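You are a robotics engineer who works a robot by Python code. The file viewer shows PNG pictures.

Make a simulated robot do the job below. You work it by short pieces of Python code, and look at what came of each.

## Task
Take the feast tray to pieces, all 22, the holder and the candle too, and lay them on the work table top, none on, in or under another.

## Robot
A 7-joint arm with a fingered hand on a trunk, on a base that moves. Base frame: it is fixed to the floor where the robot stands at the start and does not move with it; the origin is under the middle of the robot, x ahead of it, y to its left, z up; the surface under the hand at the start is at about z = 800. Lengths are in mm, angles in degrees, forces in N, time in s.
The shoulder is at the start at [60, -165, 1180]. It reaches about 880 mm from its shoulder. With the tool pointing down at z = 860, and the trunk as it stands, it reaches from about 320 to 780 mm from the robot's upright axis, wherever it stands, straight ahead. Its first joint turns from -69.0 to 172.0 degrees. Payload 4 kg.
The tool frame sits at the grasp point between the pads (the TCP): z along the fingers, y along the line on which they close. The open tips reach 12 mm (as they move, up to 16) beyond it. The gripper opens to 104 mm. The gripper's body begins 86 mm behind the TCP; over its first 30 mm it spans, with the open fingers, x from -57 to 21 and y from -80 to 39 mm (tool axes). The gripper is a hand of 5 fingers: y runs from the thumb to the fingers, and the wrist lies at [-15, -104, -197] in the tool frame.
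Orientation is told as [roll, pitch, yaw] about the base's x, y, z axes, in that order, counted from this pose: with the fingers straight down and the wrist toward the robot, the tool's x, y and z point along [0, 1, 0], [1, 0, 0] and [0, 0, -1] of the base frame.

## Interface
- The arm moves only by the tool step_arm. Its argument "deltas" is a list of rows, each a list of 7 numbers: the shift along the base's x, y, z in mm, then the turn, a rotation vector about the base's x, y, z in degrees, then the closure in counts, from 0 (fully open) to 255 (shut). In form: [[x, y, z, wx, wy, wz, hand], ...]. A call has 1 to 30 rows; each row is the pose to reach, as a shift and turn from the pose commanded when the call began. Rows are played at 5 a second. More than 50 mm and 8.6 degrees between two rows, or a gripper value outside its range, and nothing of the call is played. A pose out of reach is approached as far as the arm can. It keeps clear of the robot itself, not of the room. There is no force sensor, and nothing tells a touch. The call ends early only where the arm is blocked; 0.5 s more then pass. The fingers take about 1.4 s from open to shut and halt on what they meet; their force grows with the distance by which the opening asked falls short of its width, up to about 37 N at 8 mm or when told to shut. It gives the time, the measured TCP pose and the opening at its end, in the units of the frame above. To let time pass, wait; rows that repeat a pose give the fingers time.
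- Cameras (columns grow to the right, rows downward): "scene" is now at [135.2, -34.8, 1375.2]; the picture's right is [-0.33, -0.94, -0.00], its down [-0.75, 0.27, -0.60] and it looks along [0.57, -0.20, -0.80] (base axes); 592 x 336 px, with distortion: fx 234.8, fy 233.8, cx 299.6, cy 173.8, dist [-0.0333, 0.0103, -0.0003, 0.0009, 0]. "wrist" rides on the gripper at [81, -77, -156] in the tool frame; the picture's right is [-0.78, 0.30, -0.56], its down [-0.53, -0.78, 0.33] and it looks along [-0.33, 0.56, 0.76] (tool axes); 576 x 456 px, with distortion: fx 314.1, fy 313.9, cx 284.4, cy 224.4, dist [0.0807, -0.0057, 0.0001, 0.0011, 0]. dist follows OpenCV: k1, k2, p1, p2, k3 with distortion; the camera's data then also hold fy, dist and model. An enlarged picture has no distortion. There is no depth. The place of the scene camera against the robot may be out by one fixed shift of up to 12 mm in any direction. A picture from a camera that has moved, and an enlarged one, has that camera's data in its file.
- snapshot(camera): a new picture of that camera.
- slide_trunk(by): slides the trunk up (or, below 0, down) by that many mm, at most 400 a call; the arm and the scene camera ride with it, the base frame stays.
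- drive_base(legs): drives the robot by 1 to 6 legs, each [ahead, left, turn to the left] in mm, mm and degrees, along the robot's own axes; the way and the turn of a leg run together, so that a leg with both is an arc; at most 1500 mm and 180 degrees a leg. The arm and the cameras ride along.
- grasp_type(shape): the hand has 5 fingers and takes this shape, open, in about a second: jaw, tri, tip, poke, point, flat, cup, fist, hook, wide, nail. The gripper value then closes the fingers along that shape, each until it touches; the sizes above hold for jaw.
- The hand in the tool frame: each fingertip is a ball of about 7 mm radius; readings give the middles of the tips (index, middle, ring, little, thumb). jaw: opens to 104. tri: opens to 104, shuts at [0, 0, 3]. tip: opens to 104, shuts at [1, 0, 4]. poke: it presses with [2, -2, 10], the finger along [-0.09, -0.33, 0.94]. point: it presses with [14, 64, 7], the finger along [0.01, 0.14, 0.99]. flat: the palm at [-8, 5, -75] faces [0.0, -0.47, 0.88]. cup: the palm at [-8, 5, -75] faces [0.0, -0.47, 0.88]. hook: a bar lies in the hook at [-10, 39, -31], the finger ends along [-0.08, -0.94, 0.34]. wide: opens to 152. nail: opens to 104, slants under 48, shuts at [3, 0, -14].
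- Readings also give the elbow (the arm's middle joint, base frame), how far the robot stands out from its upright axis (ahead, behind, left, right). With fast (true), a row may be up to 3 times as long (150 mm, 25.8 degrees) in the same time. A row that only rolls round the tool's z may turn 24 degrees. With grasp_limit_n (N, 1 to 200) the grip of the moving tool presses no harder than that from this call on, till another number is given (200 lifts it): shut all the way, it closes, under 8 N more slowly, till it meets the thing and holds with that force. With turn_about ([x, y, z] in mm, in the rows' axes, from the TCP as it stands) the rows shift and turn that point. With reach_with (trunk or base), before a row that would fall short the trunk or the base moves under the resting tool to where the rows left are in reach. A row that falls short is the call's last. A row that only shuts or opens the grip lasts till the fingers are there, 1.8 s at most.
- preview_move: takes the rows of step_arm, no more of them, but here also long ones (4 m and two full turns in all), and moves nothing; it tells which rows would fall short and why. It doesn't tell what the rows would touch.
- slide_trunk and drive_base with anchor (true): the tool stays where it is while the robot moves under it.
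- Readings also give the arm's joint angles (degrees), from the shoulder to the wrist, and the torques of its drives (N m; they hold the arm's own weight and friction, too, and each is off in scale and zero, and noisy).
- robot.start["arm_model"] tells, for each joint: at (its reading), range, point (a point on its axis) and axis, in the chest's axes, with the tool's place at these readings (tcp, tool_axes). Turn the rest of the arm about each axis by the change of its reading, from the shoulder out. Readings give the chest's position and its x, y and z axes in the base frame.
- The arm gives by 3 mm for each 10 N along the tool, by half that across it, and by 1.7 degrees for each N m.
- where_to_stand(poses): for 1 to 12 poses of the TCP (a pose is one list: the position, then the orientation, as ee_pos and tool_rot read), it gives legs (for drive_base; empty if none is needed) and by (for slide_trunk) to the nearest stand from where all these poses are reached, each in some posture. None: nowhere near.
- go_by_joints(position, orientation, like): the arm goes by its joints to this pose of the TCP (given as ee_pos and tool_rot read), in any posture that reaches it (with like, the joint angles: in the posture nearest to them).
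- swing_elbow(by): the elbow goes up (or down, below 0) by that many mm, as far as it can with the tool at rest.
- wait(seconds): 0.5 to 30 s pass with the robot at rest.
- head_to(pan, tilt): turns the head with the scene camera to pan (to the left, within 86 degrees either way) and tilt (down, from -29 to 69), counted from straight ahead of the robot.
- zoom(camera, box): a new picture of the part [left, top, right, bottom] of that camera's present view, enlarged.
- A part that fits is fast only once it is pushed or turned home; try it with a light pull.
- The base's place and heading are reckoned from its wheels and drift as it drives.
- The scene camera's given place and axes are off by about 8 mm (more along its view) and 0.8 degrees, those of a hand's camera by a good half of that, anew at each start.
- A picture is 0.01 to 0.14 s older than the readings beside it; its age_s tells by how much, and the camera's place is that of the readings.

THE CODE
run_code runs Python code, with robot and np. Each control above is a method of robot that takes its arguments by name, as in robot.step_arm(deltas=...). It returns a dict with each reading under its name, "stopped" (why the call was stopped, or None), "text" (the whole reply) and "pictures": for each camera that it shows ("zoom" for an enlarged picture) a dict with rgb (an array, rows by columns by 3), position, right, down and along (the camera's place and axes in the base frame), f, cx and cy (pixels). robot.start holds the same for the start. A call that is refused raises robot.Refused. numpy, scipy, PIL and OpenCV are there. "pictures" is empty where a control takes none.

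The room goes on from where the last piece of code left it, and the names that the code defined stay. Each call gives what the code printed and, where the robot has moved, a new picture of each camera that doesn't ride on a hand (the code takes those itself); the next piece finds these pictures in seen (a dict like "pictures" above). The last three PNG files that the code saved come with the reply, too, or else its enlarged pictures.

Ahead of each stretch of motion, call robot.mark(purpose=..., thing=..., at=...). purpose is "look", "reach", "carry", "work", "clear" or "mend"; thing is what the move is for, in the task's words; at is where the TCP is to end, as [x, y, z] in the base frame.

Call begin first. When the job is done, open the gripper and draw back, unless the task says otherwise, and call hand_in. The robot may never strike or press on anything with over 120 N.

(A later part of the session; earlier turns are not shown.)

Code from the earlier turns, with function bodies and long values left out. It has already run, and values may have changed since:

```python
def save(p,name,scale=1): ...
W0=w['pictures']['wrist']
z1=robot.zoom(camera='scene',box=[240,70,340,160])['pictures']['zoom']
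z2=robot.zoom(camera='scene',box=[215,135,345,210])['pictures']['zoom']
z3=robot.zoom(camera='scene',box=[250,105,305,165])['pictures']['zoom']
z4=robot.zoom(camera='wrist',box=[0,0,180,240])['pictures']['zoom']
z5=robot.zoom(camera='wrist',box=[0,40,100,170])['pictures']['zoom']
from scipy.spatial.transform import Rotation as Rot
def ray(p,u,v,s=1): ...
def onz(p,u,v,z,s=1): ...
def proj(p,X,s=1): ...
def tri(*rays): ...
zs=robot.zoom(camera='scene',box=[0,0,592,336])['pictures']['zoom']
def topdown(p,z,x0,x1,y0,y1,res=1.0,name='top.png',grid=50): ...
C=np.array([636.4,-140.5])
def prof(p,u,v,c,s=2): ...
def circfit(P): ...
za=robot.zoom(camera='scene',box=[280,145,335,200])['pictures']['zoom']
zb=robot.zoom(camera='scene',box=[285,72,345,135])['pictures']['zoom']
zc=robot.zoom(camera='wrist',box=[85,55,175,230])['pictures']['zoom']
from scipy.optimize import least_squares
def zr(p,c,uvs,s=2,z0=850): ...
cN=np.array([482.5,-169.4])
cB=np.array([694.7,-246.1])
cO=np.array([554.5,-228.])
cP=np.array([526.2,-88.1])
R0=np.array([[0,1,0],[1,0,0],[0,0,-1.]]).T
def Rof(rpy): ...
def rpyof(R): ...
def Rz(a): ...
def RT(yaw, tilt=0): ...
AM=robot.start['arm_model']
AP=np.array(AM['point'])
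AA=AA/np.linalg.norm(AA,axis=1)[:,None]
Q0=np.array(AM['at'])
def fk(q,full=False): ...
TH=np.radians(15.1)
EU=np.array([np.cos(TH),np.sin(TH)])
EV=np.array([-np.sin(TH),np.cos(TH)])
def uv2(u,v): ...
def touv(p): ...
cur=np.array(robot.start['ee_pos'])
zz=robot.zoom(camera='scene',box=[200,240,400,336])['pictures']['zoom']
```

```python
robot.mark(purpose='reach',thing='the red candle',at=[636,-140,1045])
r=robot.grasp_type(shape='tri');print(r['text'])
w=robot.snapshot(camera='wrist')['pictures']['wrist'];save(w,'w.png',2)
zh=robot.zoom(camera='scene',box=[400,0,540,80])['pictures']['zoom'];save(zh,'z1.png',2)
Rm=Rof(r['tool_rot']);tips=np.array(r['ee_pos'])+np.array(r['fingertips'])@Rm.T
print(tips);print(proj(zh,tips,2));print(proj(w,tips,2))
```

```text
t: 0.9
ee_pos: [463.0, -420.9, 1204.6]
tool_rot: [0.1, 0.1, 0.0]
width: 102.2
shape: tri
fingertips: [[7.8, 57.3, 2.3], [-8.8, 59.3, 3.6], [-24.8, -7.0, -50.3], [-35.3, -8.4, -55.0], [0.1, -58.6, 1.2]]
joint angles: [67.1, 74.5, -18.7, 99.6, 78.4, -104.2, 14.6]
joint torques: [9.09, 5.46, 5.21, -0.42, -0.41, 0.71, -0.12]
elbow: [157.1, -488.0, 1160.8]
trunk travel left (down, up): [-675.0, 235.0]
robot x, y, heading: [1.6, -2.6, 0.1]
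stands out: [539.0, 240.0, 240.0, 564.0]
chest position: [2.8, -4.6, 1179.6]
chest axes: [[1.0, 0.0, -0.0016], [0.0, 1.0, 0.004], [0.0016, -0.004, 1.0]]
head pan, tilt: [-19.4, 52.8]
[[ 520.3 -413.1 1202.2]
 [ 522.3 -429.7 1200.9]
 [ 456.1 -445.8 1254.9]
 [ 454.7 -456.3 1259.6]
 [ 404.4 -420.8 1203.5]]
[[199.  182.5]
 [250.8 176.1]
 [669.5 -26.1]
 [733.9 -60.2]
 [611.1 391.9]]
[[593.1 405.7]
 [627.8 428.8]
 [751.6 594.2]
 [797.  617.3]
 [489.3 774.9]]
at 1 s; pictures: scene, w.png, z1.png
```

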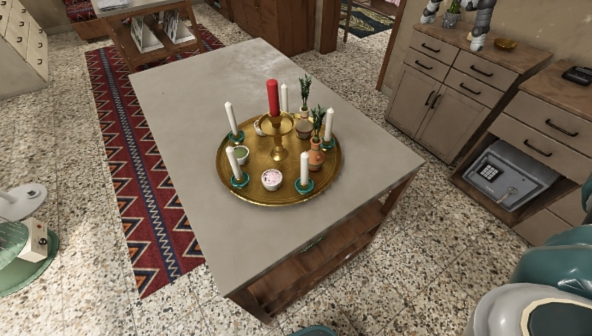

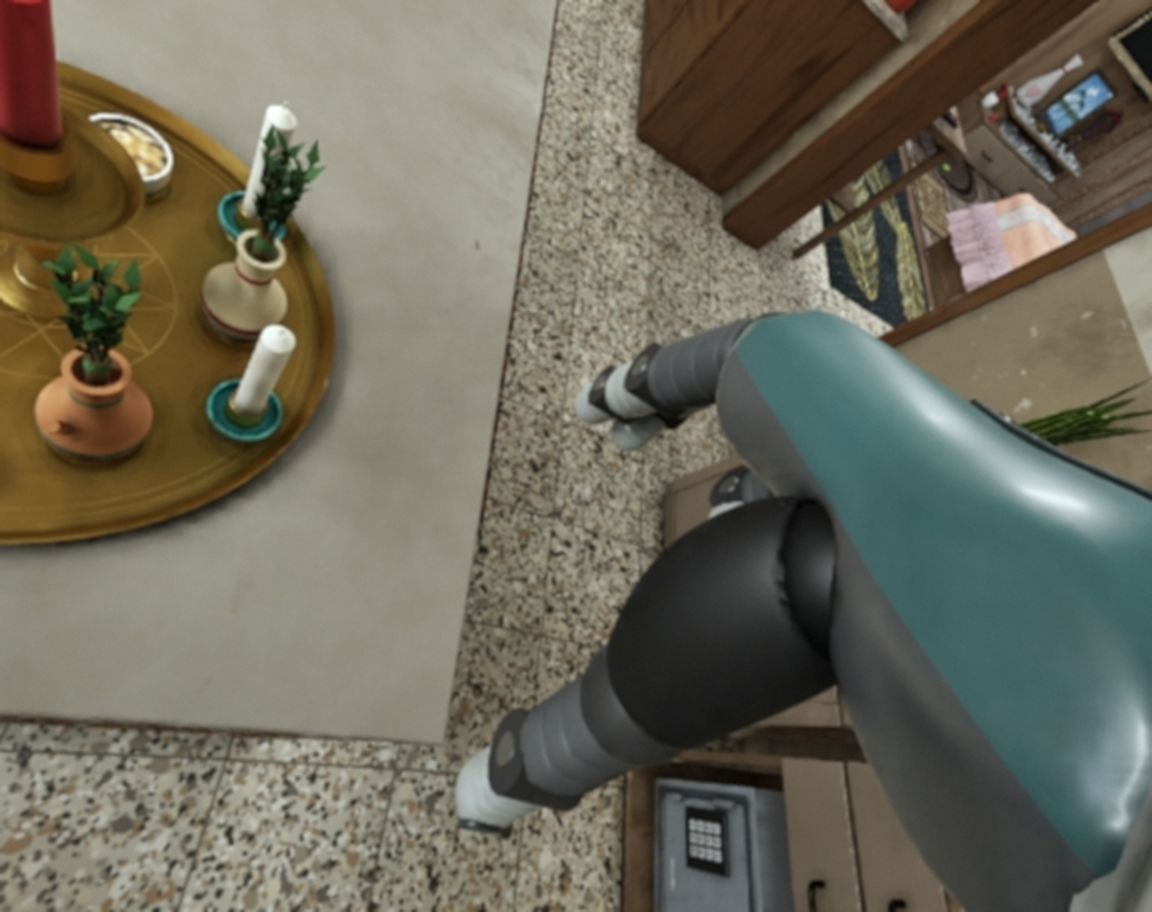

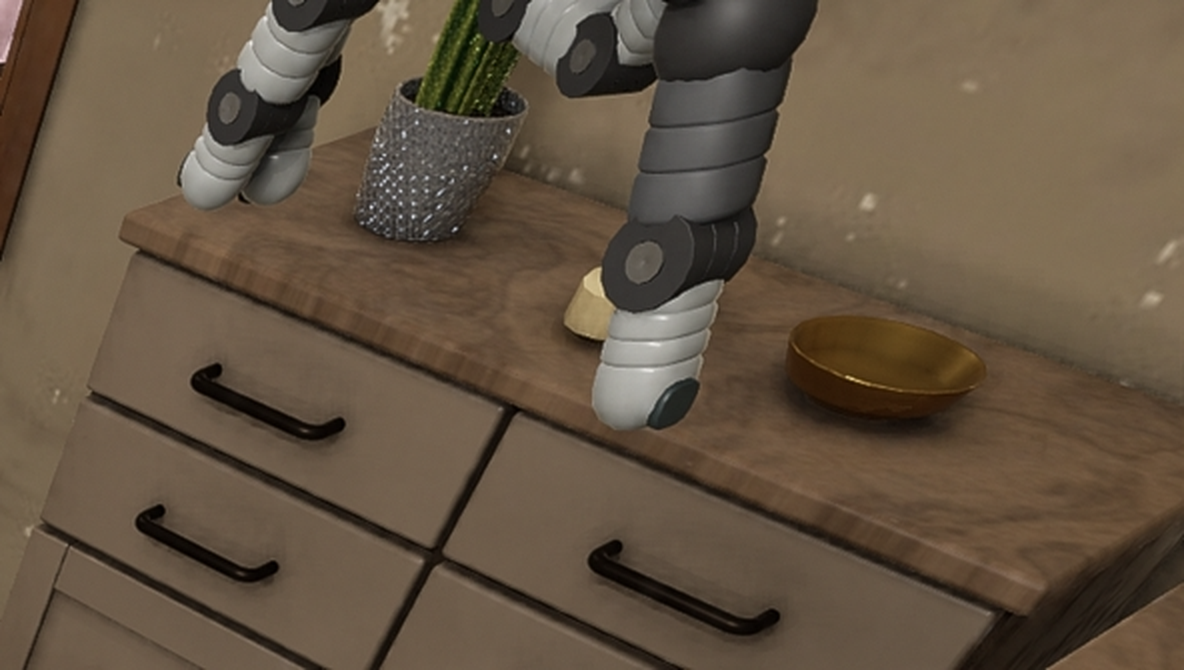

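```python
from scipy.spatial.transform import Slerp
from scipy.ndimage import gaussian_filter1d
ST={'p':np.array([463.2,-421.0,1204.5]),'R':R0.copy(),'g':0.0,'r':r}
def G(w): return float(np.clip(255*(1-w/103.0),0,255))
def ang(Ra,Rb): return np.degrees(np.linalg.norm(Rot.from_matrix(Rb@Ra.T).as_rotvec()))
def WP(p,R=None,g=None,v=220,b=25): return dict(p=np.array(p,float),R=R,g=g,v=v,b=b)
def plan(wps,start=None,acc=500,wmax=39):
    s=start or ST
    P=[np.array(s['p'],float)];Rs=[s['R']];Gs=[s['g']];V=[];B=[0]
    for w in wps:
        P.append(w['p']);Rs.append(Rs[-1] if w['R'] is None else w['R']);Gs.append(Gs[-1] if w['g'] is None else w['g']);V.append(w['v']);B.append(w['b'])
    n=len(V);k=220/wmax
    L=np.array([max(np.linalg.norm(P[i+1]-P[i]),k*ang(Rs[i],Rs[i+1]),1e-3) for i in range(n)])
    S=np.r_[0,np.cumsum(L)];N=max(int(S[-1]/0.5),20);ss=np.linspace(0,S[-1],N)
    Pa=np.array(P);pos=np.stack([np.interp(ss,S,Pa[:,j]) for j in range(3)],1)
    for i in range(1,n):
        b=min(B[i],L[i-1]/2,L[i]/2)
        if b<=0: continue
        m=np.abs(ss-S[i])<b;t=((ss[m]-S[i]+b)/(2*b))[:,None]
        A=P[i]+(P[i-1]-P[i])*b/L[i-1];Cc=P[i]+(P[i+1]-P[i])*b/L[i]
        pos[m]=(1-t)**2*A+2*t*(1-t)*P[i]+t*t*Cc
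    v=np.array([V[min(np.searchsorted(S,x,side='right')-1,n-1)] for x in ss],float);ds=ss[1]-ss[0]
    v[0]=min(v[0],15);v[-1]=min(v[-1],12)
    for i in range(1,N): v[i]=min(v[i],np.sqrt(v[i-1]**2+2*acc*ds))
    for i in range(N-2,-1,-1): v[i]=min(v[i],np.sqrt(v[i+1]**2+2*acc*ds))
    T=np.r_[0,np.cumsum(ds/((v[1:]+v[:-1])/2))];m=max(int(np.ceil(T[-1]/0.2)),1)
    tt=np.linspace(0,T[-1],m+1)[1:];sq=np.clip(np.interp(tt,T,ss),0,S[-1])
    sl=Slerp(S,Rot.from_matrix(np.array(Rs)))
    return [(np.array([np.interp(x,ss,pos[:,j]) for j in range(3)]),sl(x).as_matrix(),float(np.interp(x,S,Gs))) for x in sq]
def rows_of(path,s=None):
    s=s or ST
    return [[*map(float,p-s['p']),*map(float,np.degrees(Rot.from_matrix(R@s['R'].T).as_rotvec())),int(round(g))] for p,R,g in path]
def brief(r):
    print('t',r['t'],'pos',r['ee_pos'],'err',(np.array(r['ee_pos'])-ST['p']).round(1),'rot',r['tool_rot'],'aerr',round(ang(Rof(r['tool_rot']),ST['R']),1),'w',r['width'],'stopped',r['stopped'])
    print('  q',r['joint angles'],'tq',r['joint torques'],'elbow',r['elbow'],'chest z',r['chest position'][2])
def play(path,quiet=False,**kw):
    for i in range(0,len(path),30):
        part=path[i:i+30]
        r=robot.step_arm(deltas=rows_of(part),**kw)
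        ST.update(p=part[-1][0].copy(),R=part[-1][1].copy(),g=part[-1][2],r=r)
        if r['stopped'] or 'short' in r['text']:
            print(r['text']);raise RuntimeError('stopped')
    if not quiet: brief(r)
    return r
def prev(path,step=None):
    step=step or int(np.ceil(len(path)/30))
    idx=sorted(set(list(range(len(path)-1,-1,-step))))
    t=robot.preview_move(deltas=rows_of([path[i] for i in idx]))['text'].split('\n')[0];print('preview:',len(path),'rows;',t);return t.startswith('every row')
def grip(g,**kw):
    return play([(ST['p'].copy(),ST['R'].copy(),g)],**kw)
WL=[]
def wshot(name='w.png',s=2):
    w=robot.snapshot(camera='wrist')['pictures']['wrist'];w['ee']=ST['r']['ee_pos'];w['rot']=ST['r']['tool_rot'];WL.append(w)
    if name: save(w,name,s)
    return w
def zoomat(cam,X,half,name=None,s=2):
    p=robot.snapshot(camera=cam)['pictures'][cam];u,v=proj(p,X)[0];H,Wd=p['rgb'].shape[:2]
    hu=half*Wd/H
    u=np.clip(u,hu,Wd-hu);v=np.clip(v,half,H-half)
    z=robot.zoom(camera=cam,box=[int(u-hu),int(v-half),int(u+hu),int(v+half)])['pictures']['zoom']
    if name: save(z,name,s)
    return z
def tipsW(r=None):
    r=r or ST['r'];return np.array(r['ee_pos'])+np.array(r['fingertips'])@Rof(r['tool_rot']).T
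robot.mark(purpose='reach',thing='the red candle',at=[636,-140,1046])
path=plan([WP([610,-185,1135],RT(13),G(64),b=40),WP([636.4,-140.5,1102],RT(15),G(60))])
if prev(path): play(path)
print(ST['r']['fingertips'])
w1=wshot('w.png')
zs1=zoomat('scene',[636,-140,1080],40,'z1.png')
print(proj(w1,[[636.4,-140.5,1080],[742.8,-27.2,970],[778.3,-207.3,969.8]],2));print(proj(zs1,tipsW(),2))
```

```text
preview: 10 rows; every row is in reach
t 4.2 pos [635.0, -141.4, 1101.3] err [-1.4 -0.9 -0.7] rot [0.3, -0.1, 14.8] aerr 0.4 w 60.3 stopped None
  q [72.4, 34.3, -40.7, 91.6, 55.1, -94.6, 23.2] tq [17.98, 1.97, 6.03, 1.2, -0.41, 0.75, -0.14] elbow [339.6, -343.9, 1107.4] chest z 1181.5
[[9.0, 37.5, 4.7], [-8.7, 37.3, 4.2], [-24.4, -6.8, -55.0], [-35.8, -7.8, -61.6], [-0.1, -38.1, 3.1]]
[[529.8 577.4]
 [382.3 321.7]
 [633.8 513.1]]
[[504.4 235.7]
 [559.  216.7]
 [673.9  41.3]
 [712.9   3.7]
 [670.5 341.3]]
at 4 s; pictures: scene, w.png, z1.png
```

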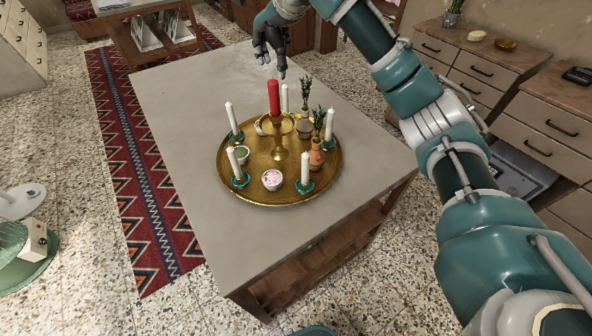

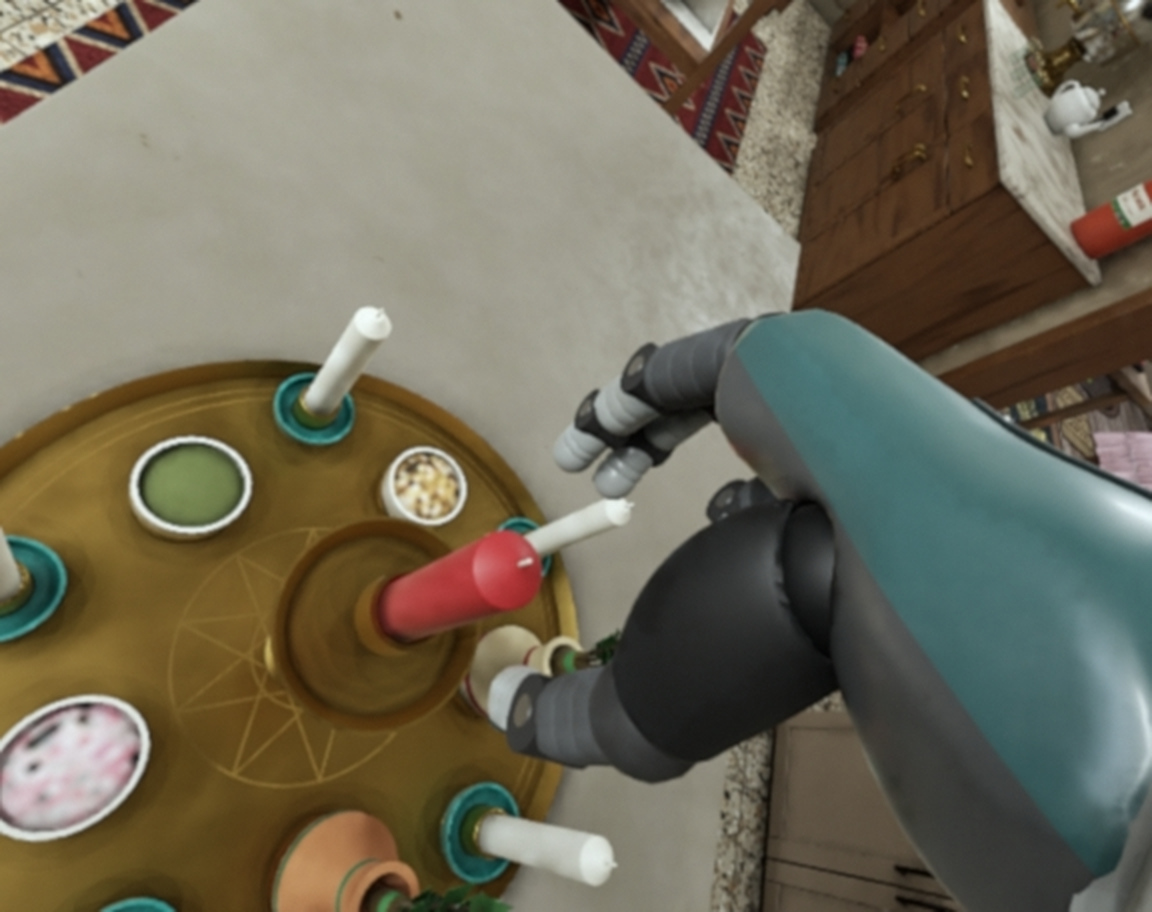

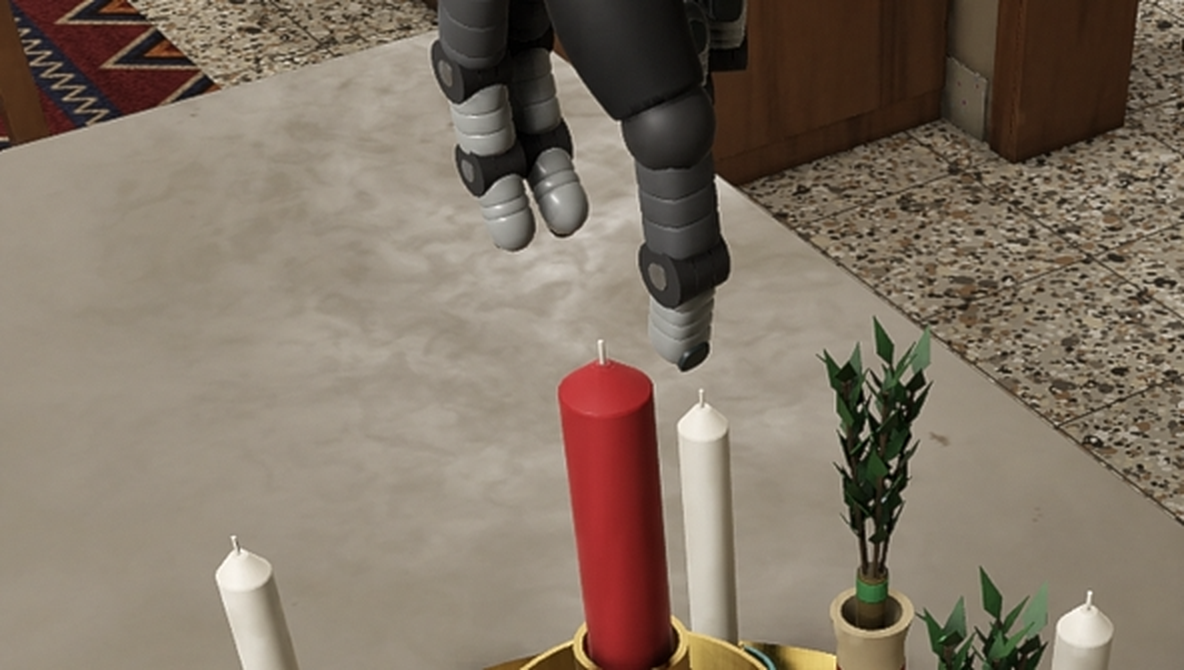

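```python
wa=robot.zoom(camera='wrist',box=[160,140,340,300])['pictures']['zoom']
wb=robot.zoom(camera='wrist',box=[180,290,380,456])['pictures']['zoom']
wc=robot.zoom(camera='wrist',box=[0,200,240,440])['pictures']['zoom']
for p in (wa,wb,wc): p['ee']=ST['r']['ee_pos'];p['rot']=ST['r']['tool_rot']
save(wa,'z1.png',2);save(wb,'z2.png',2);save(wc,'z3.png',2)
T1=tipsW()
print(proj(wa,T1,2),proj(wb,T1,2))
```

```text
[[ 772.5  511.7]
 [ 888.5  589.9]
 [1320.4  909.9]
 [1473.6  971.4]
 [ 620.2 1185.2]] [[ 604.8 -340.7]
 [ 721.5 -262. ]
 [1156.5   60.3]
 [1310.8  122.3]
 [ 451.3  337.6]]
at 4 s; pictures: z1.png, z2.png, z3.png
```

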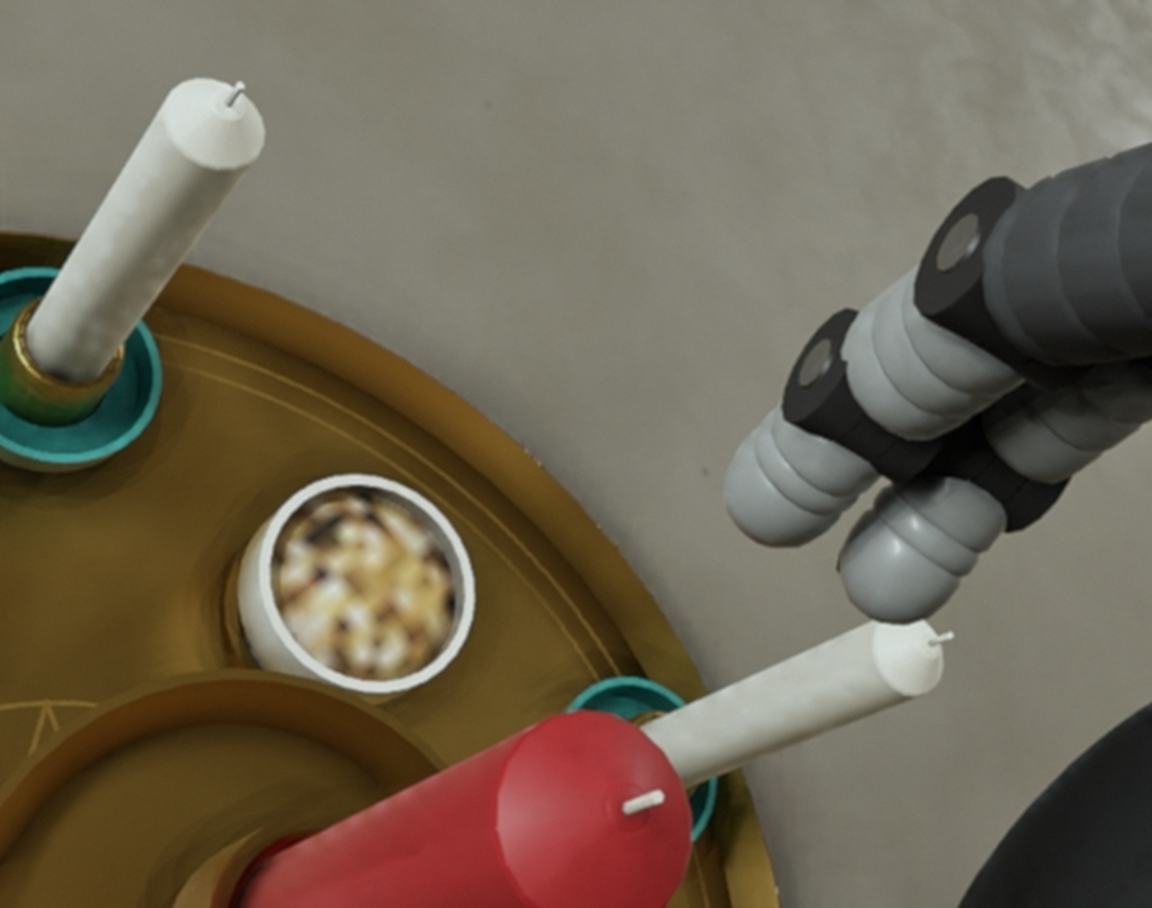

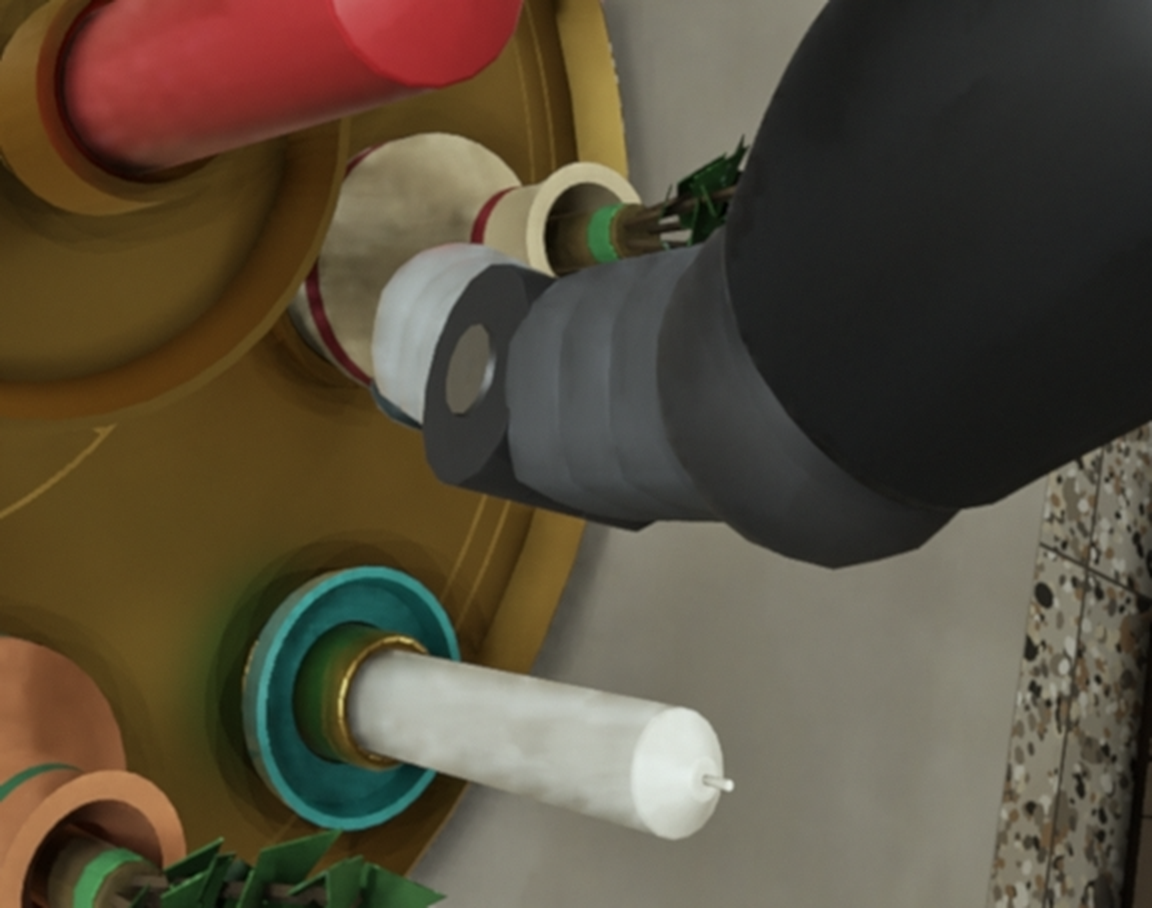

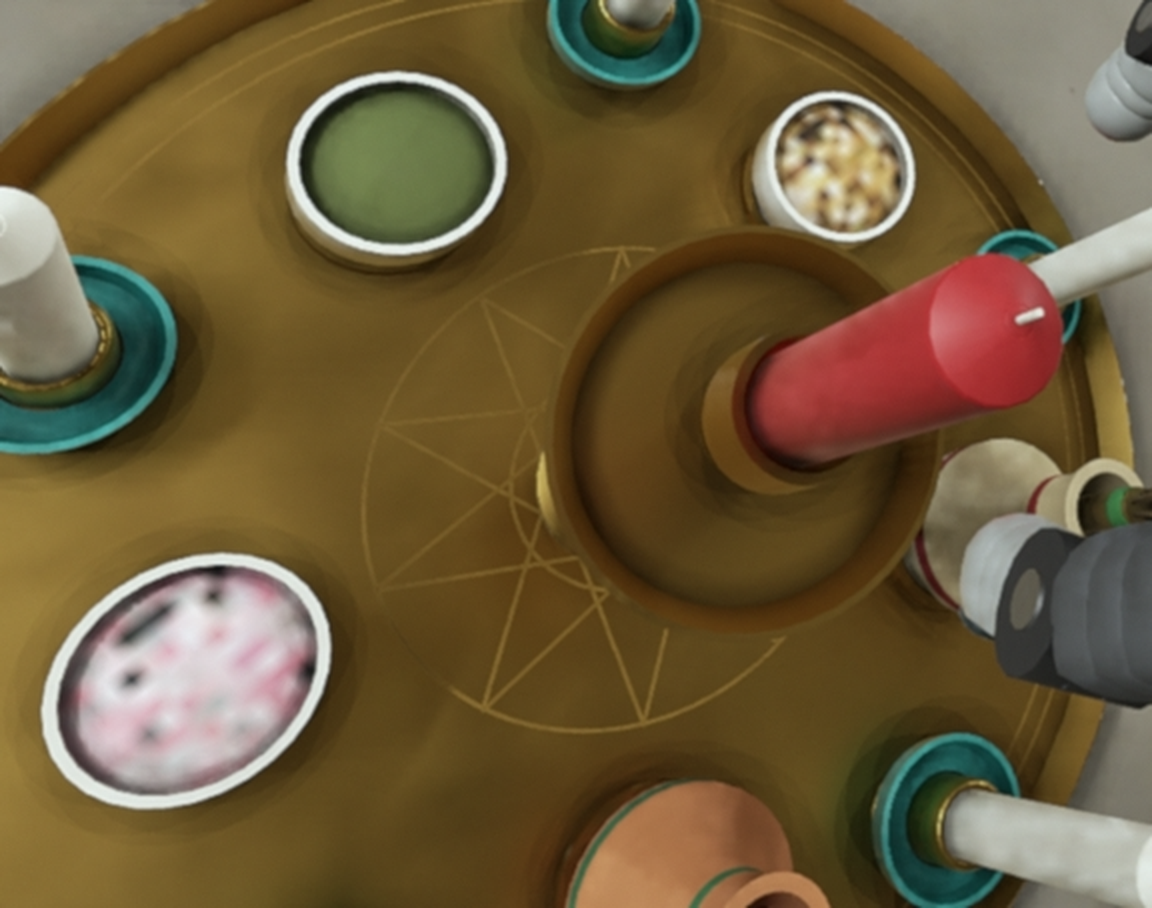

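```python
def corr(p,x):
    M=np.stack([p['right'],p['down'],p['along']],1).astype(float)
    U,_,Vt=np.linalg.svd(M);M=U@Vt
    M2=M@Rot.from_rotvec(np.radians(x[3:6])).as_matrix()
    q=dict(p);q['position']=np.array(p['position'],float)+M@x[:3];q['right'],q['down'],q['along']=M2.T
    return q
for nm,p,uvs in [('z3',z3,[(349,585),(387,466),(503,381),(650,360),(790,404),(870,502)]),('wc',wc,[(623,250),(485,300),(382,426),(378,590),(486,708),(644,721)]),('z5',z5,[(628,604),(688,786)]),('z2',z2,[(377,200),(433,287),(689,308)]),('zc',zc,[(313,382),(354,511),(284,628)])]:
    out=[]
    for uv in uvs:
        X=onz(p,*uv,808,2)[:2]-C;out.append((uv,round(np.degrees(np.arctan2(X[1],X[0]))),round(np.linalg.norm(X),1)))
    print(nm,out)
```

```text
z3 [((349, 585), 81, np.float64(77.3)), ((387, 466), 45, np.float64(77.4)), ((503, 381), 9, np.float64(78.7)), ((650, 360), -25, np.float64(78.3)), ((790, 404), -60, np.float64(77.7)), ((870, 502), -96, np.float64(77.2))]
wc [((623, 250), 46, np.float64(83.0)), ((485, 300), 79, np.float64(79.9)), ((382, 426), 114, np.float64(77.7)), ((378, 590), 151, np.float64(74.5)), ((486, 708), -171, np.float64(71.7)), ((644, 721), -132, np.float64(71.0))]
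z5 [((628, 604), -23, np.float64(78.7)), ((688, 786), -59, np.float64(77.0))]
z2 [((377, 200), 81, np.float64(77.2)), ((433, 287), 117, np.float64(74.9)), ((689, 308), -168, np.float64(74.2))]
zc [((313, 382), -23, np.float64(78.5)), ((354, 511), -58, np.float64(76.3)), ((284, 628), -95, np.float64(73.3))]
at 4 s; pictures: none, as the robot has not moved
```

```python
T0=tips.copy()
OBS={
'red':[('s',z1,455,47),('s',zb,131,45),('s',zs1,601,341),('w',wa,661,797)],
'L':[('s',z1,127,226),('s',zs1,235,537),('w',wa,241,85)],
'F':[('s',z1,547,93),('s',zb,263,108),('s',zs1,701,390),('w',z4,585,187),('w',z5,1082,63),('w',wa,952,635)],
'R':[('s',z1,897,273),('s',zb,763,367),('s',zs1,1090,592),('w',z4,569,617),('w',zc,625,566),('w',wb,731,786)],
's81':[('s',z3,349,585),('s',z2,377,200),('w',wc,485,300)],
's45':[('s',z3,387,466),('w',wc,623,250)],
's117':[('s',z2,433,287),('w',wc,382,426)],
's-170':[('s',z2,689,308),('w',wc,486,708)],
's-25':[('s',z3,650,360),('w',z5,628,604),('w',zc,313,382)],
's-60':[('s',z3,790,404),('w',z5,688,786),('w',zc,354,511)],
's-96':[('s',z3,870,502),('w',zc,284,628)],
'spot':[('s',z1,763,135),('s',zb,571,171),('s',zs1,939,438),('w',z4,944,449),('w',zc,1133,338)],
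'spot2':[('s',zs,333,187),('w',w1,398,15)],
'cornerB':[('s',zs,846,323),('w',W0,443,742)],
'band':[('s',zb,484,343),('w',zc,586,318)],
}
KN=[('w',wa,779,493,T1[0],1.2),('w',wa,895,566,T1[1],1.2),('s',zs1,513,229,T1[0],1.2),('s',zs1,565,213,T1[1],1.2),('s',zs1,677,341,T1[4],2),('s',zh,209,182,T0[0],1.5),('s',zh,274,178,T0[1],1.5),('s',zh,630,392,T0[4],2.5)]
def BA(OBS,KN):
    names=list(OBS);X0=[tri(*[ray(o[1],o[2],o[3],2) for o in OBS[n]])[0] for n in names]
    def res(x):
        cs={'s':x[:6],'w':x[6:12]};out=[]
        def e(c,p,u,v,X,sig):
            q=corr(p,cs[c]);o,d=ray(q,u,v,2);dv=(X-o)-d*((X-o)@d);return dv/sig
        for i,n in enumerate(names):
            for c,p,u,v in OBS[n]: out.extend(e(c,p,u,v,x[12+3*i:15+3*i],0.7 if p['f']>480 else 2))
        for c,p,u,v,X,sg in KN: out.extend(e(c,p,u,v,X,sg))
        out.extend(x[:3]/8);out.extend(x[3:6]/0.6);out.extend(x[6:9]/3);out.extend(x[9:12]/0.4)
        return np.array(out)
    s=least_squares(res,np.r_[np.zeros(12),np.ravel(X0)])
    print('cost',s.cost,'scene',s.x[:6].round(2).tolist(),'wrist',s.x[6:12].round(2).tolist())
    PT={n:s.x[12+3*i:15+3*i] for i,n in enumerate(names)}
    for n in names: print(n,PT[n],[round(float(np.linalg.norm(np.cross(PT[n]-ray(corr(p,s.x[:6] if c=='s' else s.x[6:12]),u,v,2)[0],ray(corr(p,s.x[:6] if c=='s' else s.x[6:12]),u,v,2)[1]))),1) for c,p,u,v in OBS[n]])
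    print([round(float(np.linalg.norm(np.cross(X-ray(corr(p,s.x[:6] if c=='s' else s.x[6:12]),u,v,2)[0],ray(corr(p,s.x[:6] if c=='s' else s.x[6:12]),u,v,2)[1]))),1) for c,p,u,v,X,sg in KN])
    return s.x[:6],s.x[6:12],PT
XS,XW,PT=BA(OBS,KN)
```

```text
cost 12.4181253564118 scene [-0.01, 0.05, -0.58, -0.1, -0.23, -0.09] wrist [-0.49, 1.38, 1.19, -0.15, -0.02, 0.36]
red [ 641.5 -139.2 1076.1] [0.3, 0.0, 0.2, 0.0]
L [750.9 -23.3 964.1] [0.3, 0.3, 0.6]
F [ 785.4 -206.6  963.2] [0.3, 0.1, 0.3, 0.2, 0.2, 0.4]
R [ 620.2 -295.8  964.7] [0.8, 0.6, 0.4, 1.0, 0.9, 0.2]
s81 [651.3 -61.3 804. ] [0.5, 0.4, 0.9]
s45 [694.3 -81.8 803.7] [0.3, 0.3]
s117 [603.5 -70.1 806.1] [0.4, 0.4]
s-170 [ 564.4 -152.2  806.1] [0.3, 0.3]
s-25 [ 711.8 -170.7  802.8] [0.2, 0.1, 0.3]
s-60 [ 678.8 -205.7  803.1] [0.0, 0.6, 0.6]
s-96 [ 630.5 -214.2  805.5] [0.5, 0.5]
spot [ 965.9 -382.2  794.8] [0.4, 0.3, 0.3, 0.2, 0.2]
spot2 [1148.4  233.5  797.2] [0.3, 0.3]
cornerB [ 461.3 -578.2  788.3] [0.1, 0.1]
band [ 700.3 -245.6  930.2] [0.5, 0.5]
[0.3, 0.9, 0.9, 0.9, 1.0, 0.7, 3.0, 1.4]
at 4 s; pictures: none, as the robot has not moved
```

```python
def BA(OBS,KN,groups,verbose=True):
    names=list(OBS);X0=[tri(*[ray(o[1],o[2],o[3],2) for o in OBS[n]])[0] for n in names]
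    views=sorted({tuple(np.round(o[1]['position'],0)) for n in names for o in OBS[n] if o[0]=='w'})
    nv=len(views);off=12+6*nv
    def cam(x,c,p):
        if c=='s': return corr(p,x[:6])
        k=tuple(np.round(p['position'],0))
        if k in views: j=views.index(k);return corr(p,x[6:12]+x[12+6*j:18+6*j])
        return corr(p,x[6:12])
    def res(x):
        out=[]
        def e(q,u,v,X,sig):
            o,d=ray(q,u,v,2);return ((X-o)-d*((X-o)@d))/sig
        for i,n in enumerate(names):
            for c,p,u,v in OBS[n]: out.extend(e(cam(x,c,p),u,v,x[off+3*i:off+3+3*i],0.6 if p['f']>480 else 2.5))
        for c,p,u,v,X,sg in KN: out.extend(e(corr(p,x[:6] if c=='s' else x[6:12]),u,v,X,sg))
        out.extend(x[:3]/8);out.extend(x[3:6]/0.6);out.extend(x[6:9]/3);out.extend(x[9:12]/0.4)
        for j in range(nv): out.extend(x[12+6*j:15+6*j]/0.8);out.extend(x[15+6*j:18+6*j]/0.15)
        for g,sg in groups:
            zz=np.array([x[off+2+3*names.index(n)] for n in g]);out.extend((zz-zz.mean())/sg)
        return np.array(out)
    s=least_squares(res,np.r_[np.zeros(off),np.ravel(X0)])
    print('cost',s.cost,'scene',s.x[:6].round(2).tolist(),'wrist',s.x[6:12].round(2).tolist(),s.x[12:off].round(2).tolist())
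    PT={n:s.x[off+3*i:off+3+3*i] for i,n in enumerate(names)}
    if verbose:
        for n in names: print(n,PT[n])
    return s.x[:6],s.x[6:12],PT
GR=[(['L','F','R'],0.3),([k for k in OBS if k[0]=='s' and k[1]!='p'],0.3),(['spot','spot2','cornerB'],1.5)]
XS,XW,PT=BA(OBS,KN,GR)
def cs(p): return corr(p,XS)
def cw(p): return corr(p,XW)
zw=np.mean([PT[k][2] for k in 'LFR'])
print('NL',onz(cs(z1),138,561,zw,2),onz(cs(z2),135,91,zw,2),'N',onz(cs(za),562,70,zw,2),onz(cs(z2),815,143,zw,2))
print(circfit([PT[k] for k in OBS if k[0]=='s' and k[1]!='p']))
```

```text
cost 16.667035848771306 scene [0.36, 2.1, 1.58, 0.19, -0.19, -0.23] wrist [-0.62, 1.71, 0.92, -0.1, -0.03, 0.14] [0.08, -0.72, -0.04, 0.1, -0.01, 0.01, -0.12, 0.41, 0.12, -0.06, 0.01, 0.01]
red [ 640.3 -139.3 1076.8]
L [747.5 -24.3 966.7]
F [ 782.1 -205.9  966.7]
R [ 619.4 -295.2  966.8]
s81 [648.8 -62.5 808.3]
s45 [691.4 -82.8 808.4]
s117 [602.3 -71.4 808.4]
s-170 [ 563.7 -153.1  808.4]
s-25 [ 708.5 -171.   808.3]
s-60 [ 676.1 -205.7  808.3]
s-96 [ 629.4 -214.3  808.4]
spot [ 959.4 -379.5  802.6]
spot2 [1139.5  230.   802.2]
cornerB [ 459.5 -571.2  801.6]
band [ 698.1 -245.1  933.4]
NL [564.1  -0.7 966.7] [564.8  -1.1 966.7] N [ 486.1 -168.9  966.7] [ 485.7 -168.8  966.7]
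(array([ 639. , -138.6]), 76.6, 0.13)
at 4 s; pictures: none, as the robot has not moved
```

```python
C=np.array([639.9,-139.0]);ZT=802.3
def err(): return np.array(ST['r']['ee_pos'])-ST['p']
e=err()
tgt=np.array([640.3,-139.2,1042])-e
play(plan([WP([tgt[0],tgt[1],1080],g=G(50),v=120,b=10),WP(tgt,g=G(44),v=90)]))
r=grip(255,grasp_limit_n=14);print(r['fingertips'])
robot.mark(purpose='carry',thing='the red candle',at=[*uv2(160,170),900])
play(plan([WP(ST['p']+[0,0,12],v=30,b=0),WP(ST['p']+[0,0,45],v=80)]));print(ST['r']['fingertips'])
zq=cs(zoomat('scene',[640,-139,1020],40,'z1.png'));wq=cw(wshot())
```

```text
t 6.0 pos [641.2, -137.3, 1041.0] err [-0.5  1.  -1.7] rot [0.3, -0.1, 14.8] aerr 0.4 w 44.5 stopped None
  q [66.6, 35.7, -43.3, 92.9, 52.7, -88.0, 24.1] tq [16.75, 2.33, 6.37, 2.01, -0.41, 0.63, -0.08] elbow [323.9, -353.0, 1079.3] chest z 1179.2
t 7.7 pos [642.3, -136.5, 1043.7] err [0.6 1.8 1. ] rot [0.2, -0.2, 14.9] aerr 0.3 w 20.2 stopped None
  q [66.6, 35.7, -43.3, 93.0, 52.7, -88.0, 24.1] tq [17.12, 2.25, 6.07, 2.3, -0.29, 0.39, -0.08] elbow [326.6, -353.7, 1080.6] chest z 1179.2
[[8.7, 15.4, 3.9], [-8.6, 18.3, 4.2], [-24.8, -6.9, -59.9], [-35.8, -7.4, -65.8], [0.1, -18.1, 3.0]]
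t 9.1 pos [640.7, -137.1, 1087.4] err [-1.   1.2 -0.3] rot [0.3, -0.1, 14.8] aerr 0.4 w 18.3 stopped None
  q [71.8, 34.3, -42.2, 90.9, 54.7, -92.5, 23.4] tq [17.99, 1.04, 6.1, 1.84, -0.48, 0.67, -0.05] elbow [339.6, -344.3, 1100.1] chest z 1179.2
[[8.7, 15.4, 3.9], [-8.3, 18.3, 4.4], [-24.7, -4.6, -65.8], [-37.5, -4.6, -70.6], [1.9, -18.0, 3.3]]
at 9 s; pictures: scene, z1.png, w.png
```

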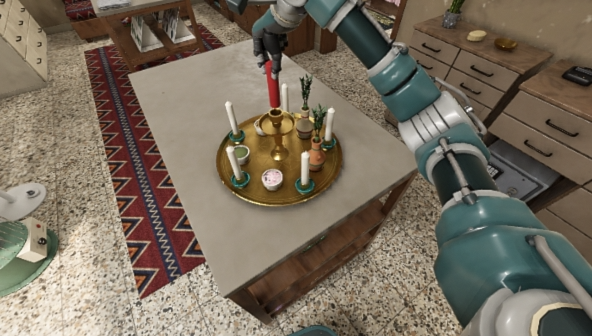

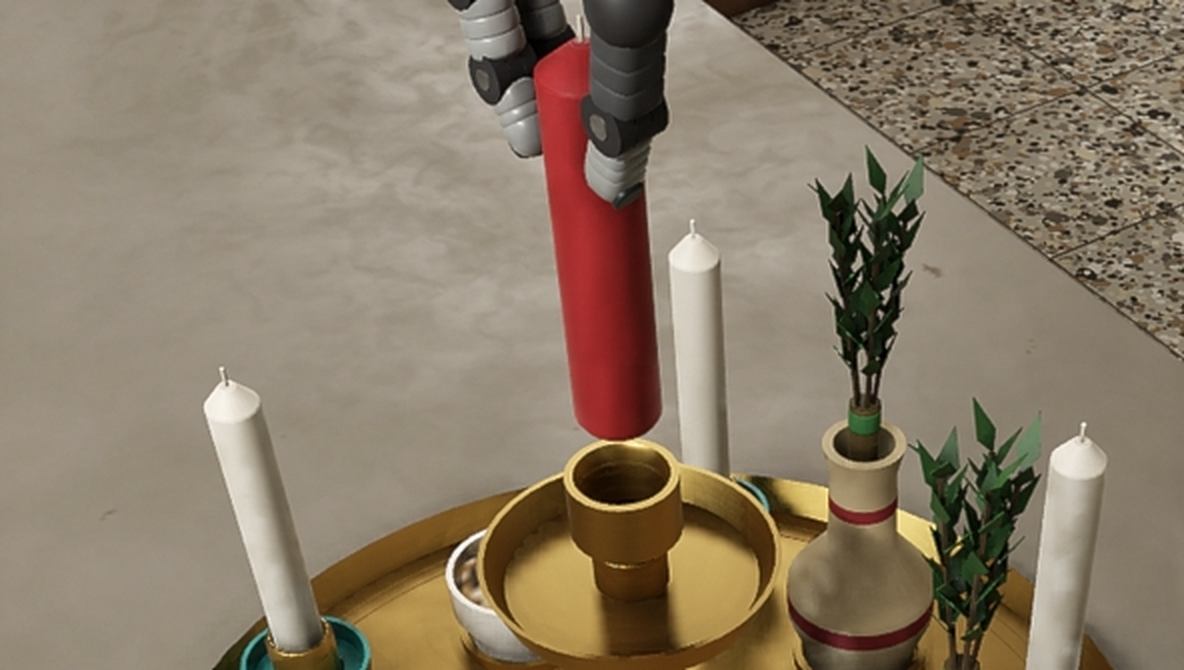

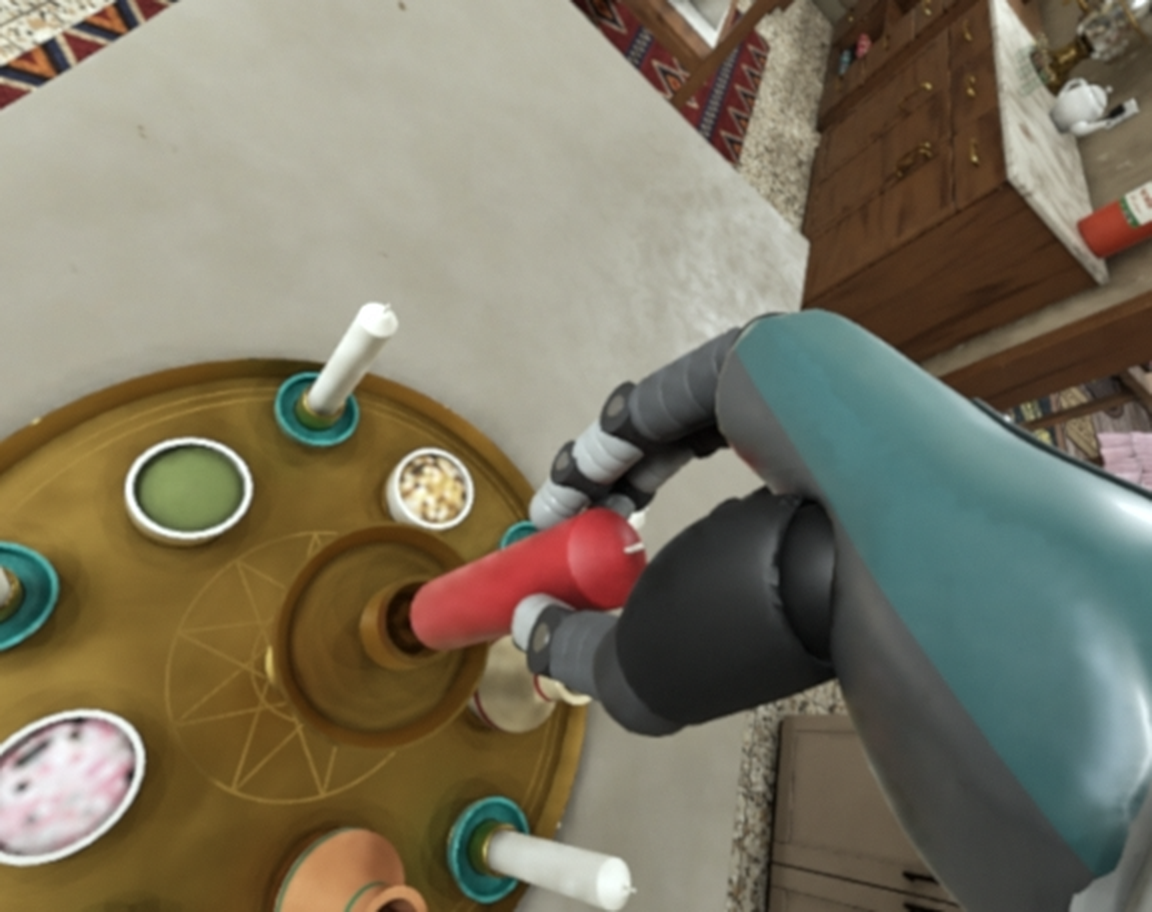

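```python
wz=cw(robot.zoom(camera='wrist',box=[190,230,340,350])['pictures']['zoom']);save(wz,'z2.png',2)
def cylfit(r,sil,rim,p0,pts=(),d0=(0,0,1)):
    # sil: silhouette points, rim: points on the bottom rim, pts: rays through axis points
    d0=np.array(d0,float);a=np.cross(d0,[0.3,0.9,0.1]);a/=np.linalg.norm(a);b=np.cross(d0,a)
    def un(x):
        d=d0+x[3]*a+x[4]*b;return x[:3],d/np.linalg.norm(d)
    def f(x):
        B,d=un(x);out=[]
        for p,u,v in sil:
            o,e=ray(p,u,v,2);n=np.cross(e,d);n/=np.linalg.norm(n);out.append(abs((B-o)@n)-r)
        for p,u,v in pts:
            o,e=ray(p,u,v,2);n=np.cross(e,d);n/=np.linalg.norm(n);out.append((B-o)@n)
        for p,u,v in rim:
            o,e=ray(p,u,v,2);X=o+e*((B-o)@d)/(e@d);out.append(np.linalg.norm(X-B)-r)
        if not rim: out.append((B-p0)@d0)
        return out
    s=least_squares(f,np.r_[p0,0,0]);B,d=un(s.x);return B,d,s.fun.round(1)
```

```text
at 9 s; pictures: z2.png
```

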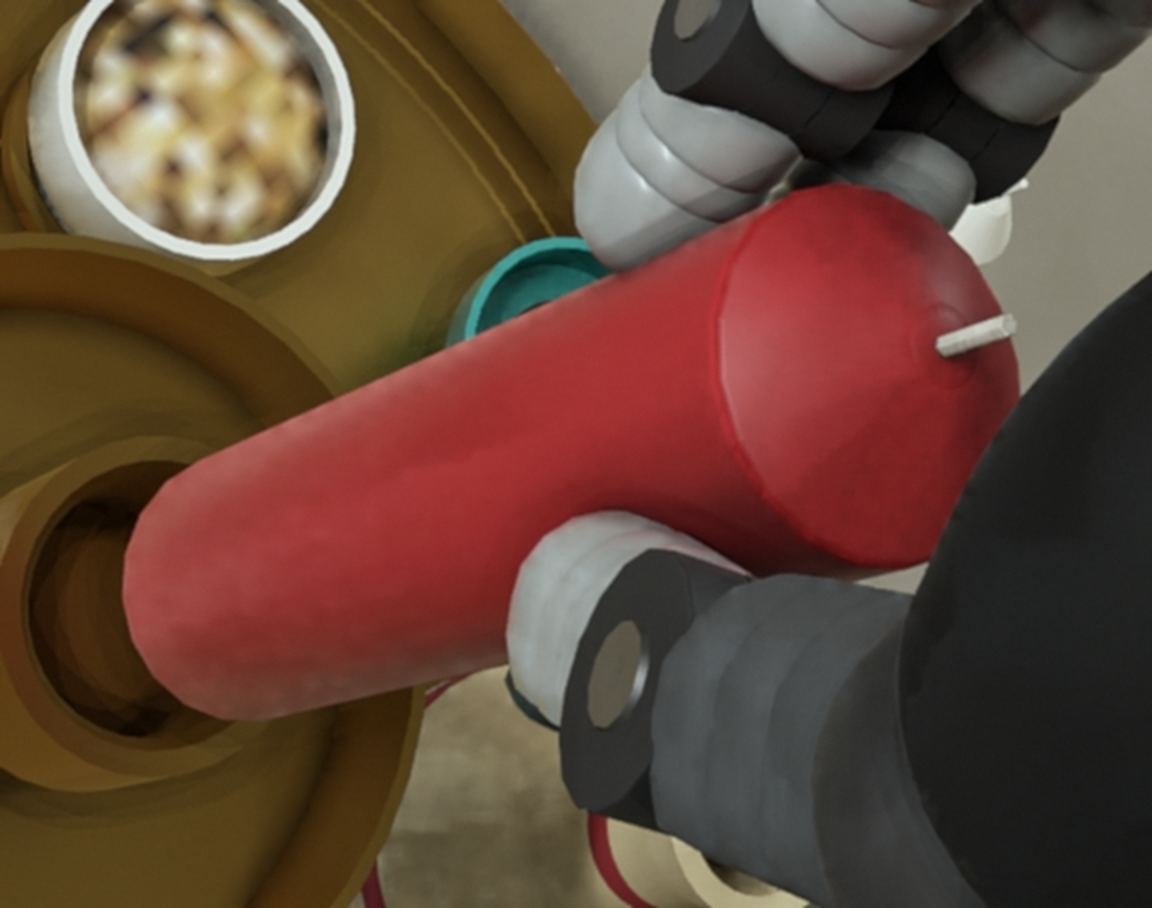

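```python
B,d,res_=cylfit(13.8,[(zq,535,78),(zq,574,405),(zq,648,200),(zq,662,400),(wz,200,459),(wz,770,204),(wz,270,718),(wz,500,665),(wz,880,572)],[(zq,618,441),(zq,590,434),(zq,648,431),(wz,124,590),(wz,160,683),(wz,140,520)],[640,-139,998],pts=[(zq,579,16),(wz,1012,323)])
print(B,d*57.3,res_,'rel TCP',B-ST['r']['ee_pos'])
print(tri(ray(zq,579,16,2),ray(wz,1012,323,2)))
# obstacles as upright cylinders: name -> (x,y,r,z0,z1)
CAND={'L':(747.5,-24.3),'F':(782.1,-205.9),'R':(619.4,-295.2),'NL':(564.4,-0.9),'N':(485.9,-168.9)}
JB=np.array([698.1,-245.1]);JO=tri(ray(cs(z1),785,527,2),ray(cw(z4),227,698,2))[0];print('orange mouth',JO,'beige mouth',tri(ray(cs(z1),701,291,2),ray(cw(z4),531,463,2))[0]);JO=JO[:2]
def zrfree(views,z0):
    def f(x): return [np.linalg.norm(onz(p,*uv,x[2],2)[:2]-x[:2])-x[3] for p,uvs in views for uv in uvs]
    c0=circfit([onz(views[0][0],*uv,z0,2) for uv in views[0][1]])
    s=least_squares(f,[*c0[0],z0,c0[1]]);return s.x,np.abs(s.fun).max().round(1)
print('pink',zrfree([(cs(za),[(31,400),(284,390),(160,295),(155,498),(70,470),(245,465)]),(cw(wc),[(42,715),(215,553),(331,655),(160,809),(90,615),(290,738)])],845))
print('green',zrfree([(cs(z2),[(318,152),(240,95),(240,218),(298,112),(297,195),(185,108)]),(cw(wc),[(286,162),(395,71),(508,163),(395,255),(320,97),(475,228)])],845))
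print('nuts',zrfree([(cw(z5),[(420,143),(490,125),(600,157),(670,220),(689,275),(660,325),(600,346)]),(cw(wa),[(259,570),(355,474),(475,595),(385,694),(290,500),(445,668)]),(cs(z3),[(331,215),(345,185),(380,163),(345,252),(385,277)])],845))
print('ringR',zrfree([(cw(zc),[(432,775),(510,697),(619,780),(530,853),(460,715),(595,832)]),(cw(wb),[(257,715),(375,566),(345,829),(295,605),(440,610),(280,795)])],833))
print('dish',zrfree([(cw(wc),[(554,440),(755,226),(740,630),(610,290),(620,580),(880,570)]),(cs(zq),[(478,565),(781,555),(630,655),(520,630),(745,620),(520,490),(730,480)])],939))
print('holder',zrfree([(cs(zq),[(563,475),(680,470),(622,507),(620,438),(580,497),(665,495)]),(cw(wz),[(20,600),(150,446),(130,754),(55,505),(50,705)])],972))
```

```text
[ 637.4 -138.8  996.5] [ 1.8 -0.9 57.3] [-0.1 -0.8  0.8  0.7  1.   0.5 -0.5 -0.   0.2  0.3  0.   0.4 -0.8 -0.1  0.4  0.1  0.6] rel TCP [ -3.3  -1.7 -90.9]
(array([ 639.3, -139.7, 1120.5]), [0.3, 0.3])
orange mouth [ 555.2 -227.4  915.5] beige mouth [ 696.9 -245.5  915.6]
pink (array([529.3, -86.4, 842.3,  28.9]), np.float64(1.4))
green (array([655.4, -17. , 841.1,  29.7]), np.float64(1.4))
nuts (array([ 759.9, -115.9,  839.4,   29.1]), np.float64(1.5))
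ringR (array([ 620. , -295.4,  826. ,   26. ]), np.float64(0.6))
dish (array([ 642.6, -137.6,  936.5,   51.2]), np.float64(1.7))
holder (array([ 637.3, -137.2,  974.1,   17.7]), np.float64(2.4))
at 9 s; pictures: none, as the robot has not moved
```

```python
def totool(X,ee,rot): return Rof(rot).T@(X-np.array(ee))
for nm,a,b in [('DIP',(zs1,470,170),(wa,817,362)),('PIP',(zs1,445,72),(wa,958,242)),('thIP',(zs1,657,277),(wb,470,370))]:
    print(nm,'w60',totool(tri(ray(cs(a[0]),*a[1:],2),ray(cw(b[0]),*b[1:],2))[0],wa['ee'],wa['rot']))
for nm,a,b in [('DIP',(zq,483,79),(wz,697,12)),('thIP',(zq,598,126),(wz,615,675))]:
    print(nm,'w19',totool(tri(ray(a[0],*a[1:],2),ray(b[0],*b[1:],2))[0],ST['r']['ee_pos'],ST['r']['tool_rot']))
for nm,a,b in [('DIP',(zh,229,107),(w,597,397)),('thIP',(zh,643,262),(w,505,748))]:
    print(nm,'w103',totool(tri(ray(cs(a[0]),*a[1:],2),ray(cw(b[0]),*b[1:],2))[0],[463.0,-420.9,1204.6],[0.1,0.1,0]))
for uv in [(575,65),(497,15)]:
    o,dd=ray(cs(zh),*uv,2);o=totool(o,[463.0,-420.9,1204.6],[0.1,0.1,0]);dd=Rof([0.1,0.1,0]).T@dd
    print('ring joint',o+dd*(-17-o[0])/dd[0])
```

```text
DIP w60 [ 18.   41.7 -13.4]
PIP w60 [ 20.3  42.8 -39.4]
thIP w60 [  9.9 -47.1 -20.7]
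DIP w19 [ 19.2  18.2 -13.4]
thIP w19 [ 11.2 -32.  -20.3]
DIP w103 [ 16.4  47.3 -14.2]
thIP w103 [ 11.1 -56.8 -21.8]
ring joint [-17.    0.1 -33.5]
ring joint [-17.   23.2 -35.7]
at 9 s; pictures: none, as the robot has not moved
```

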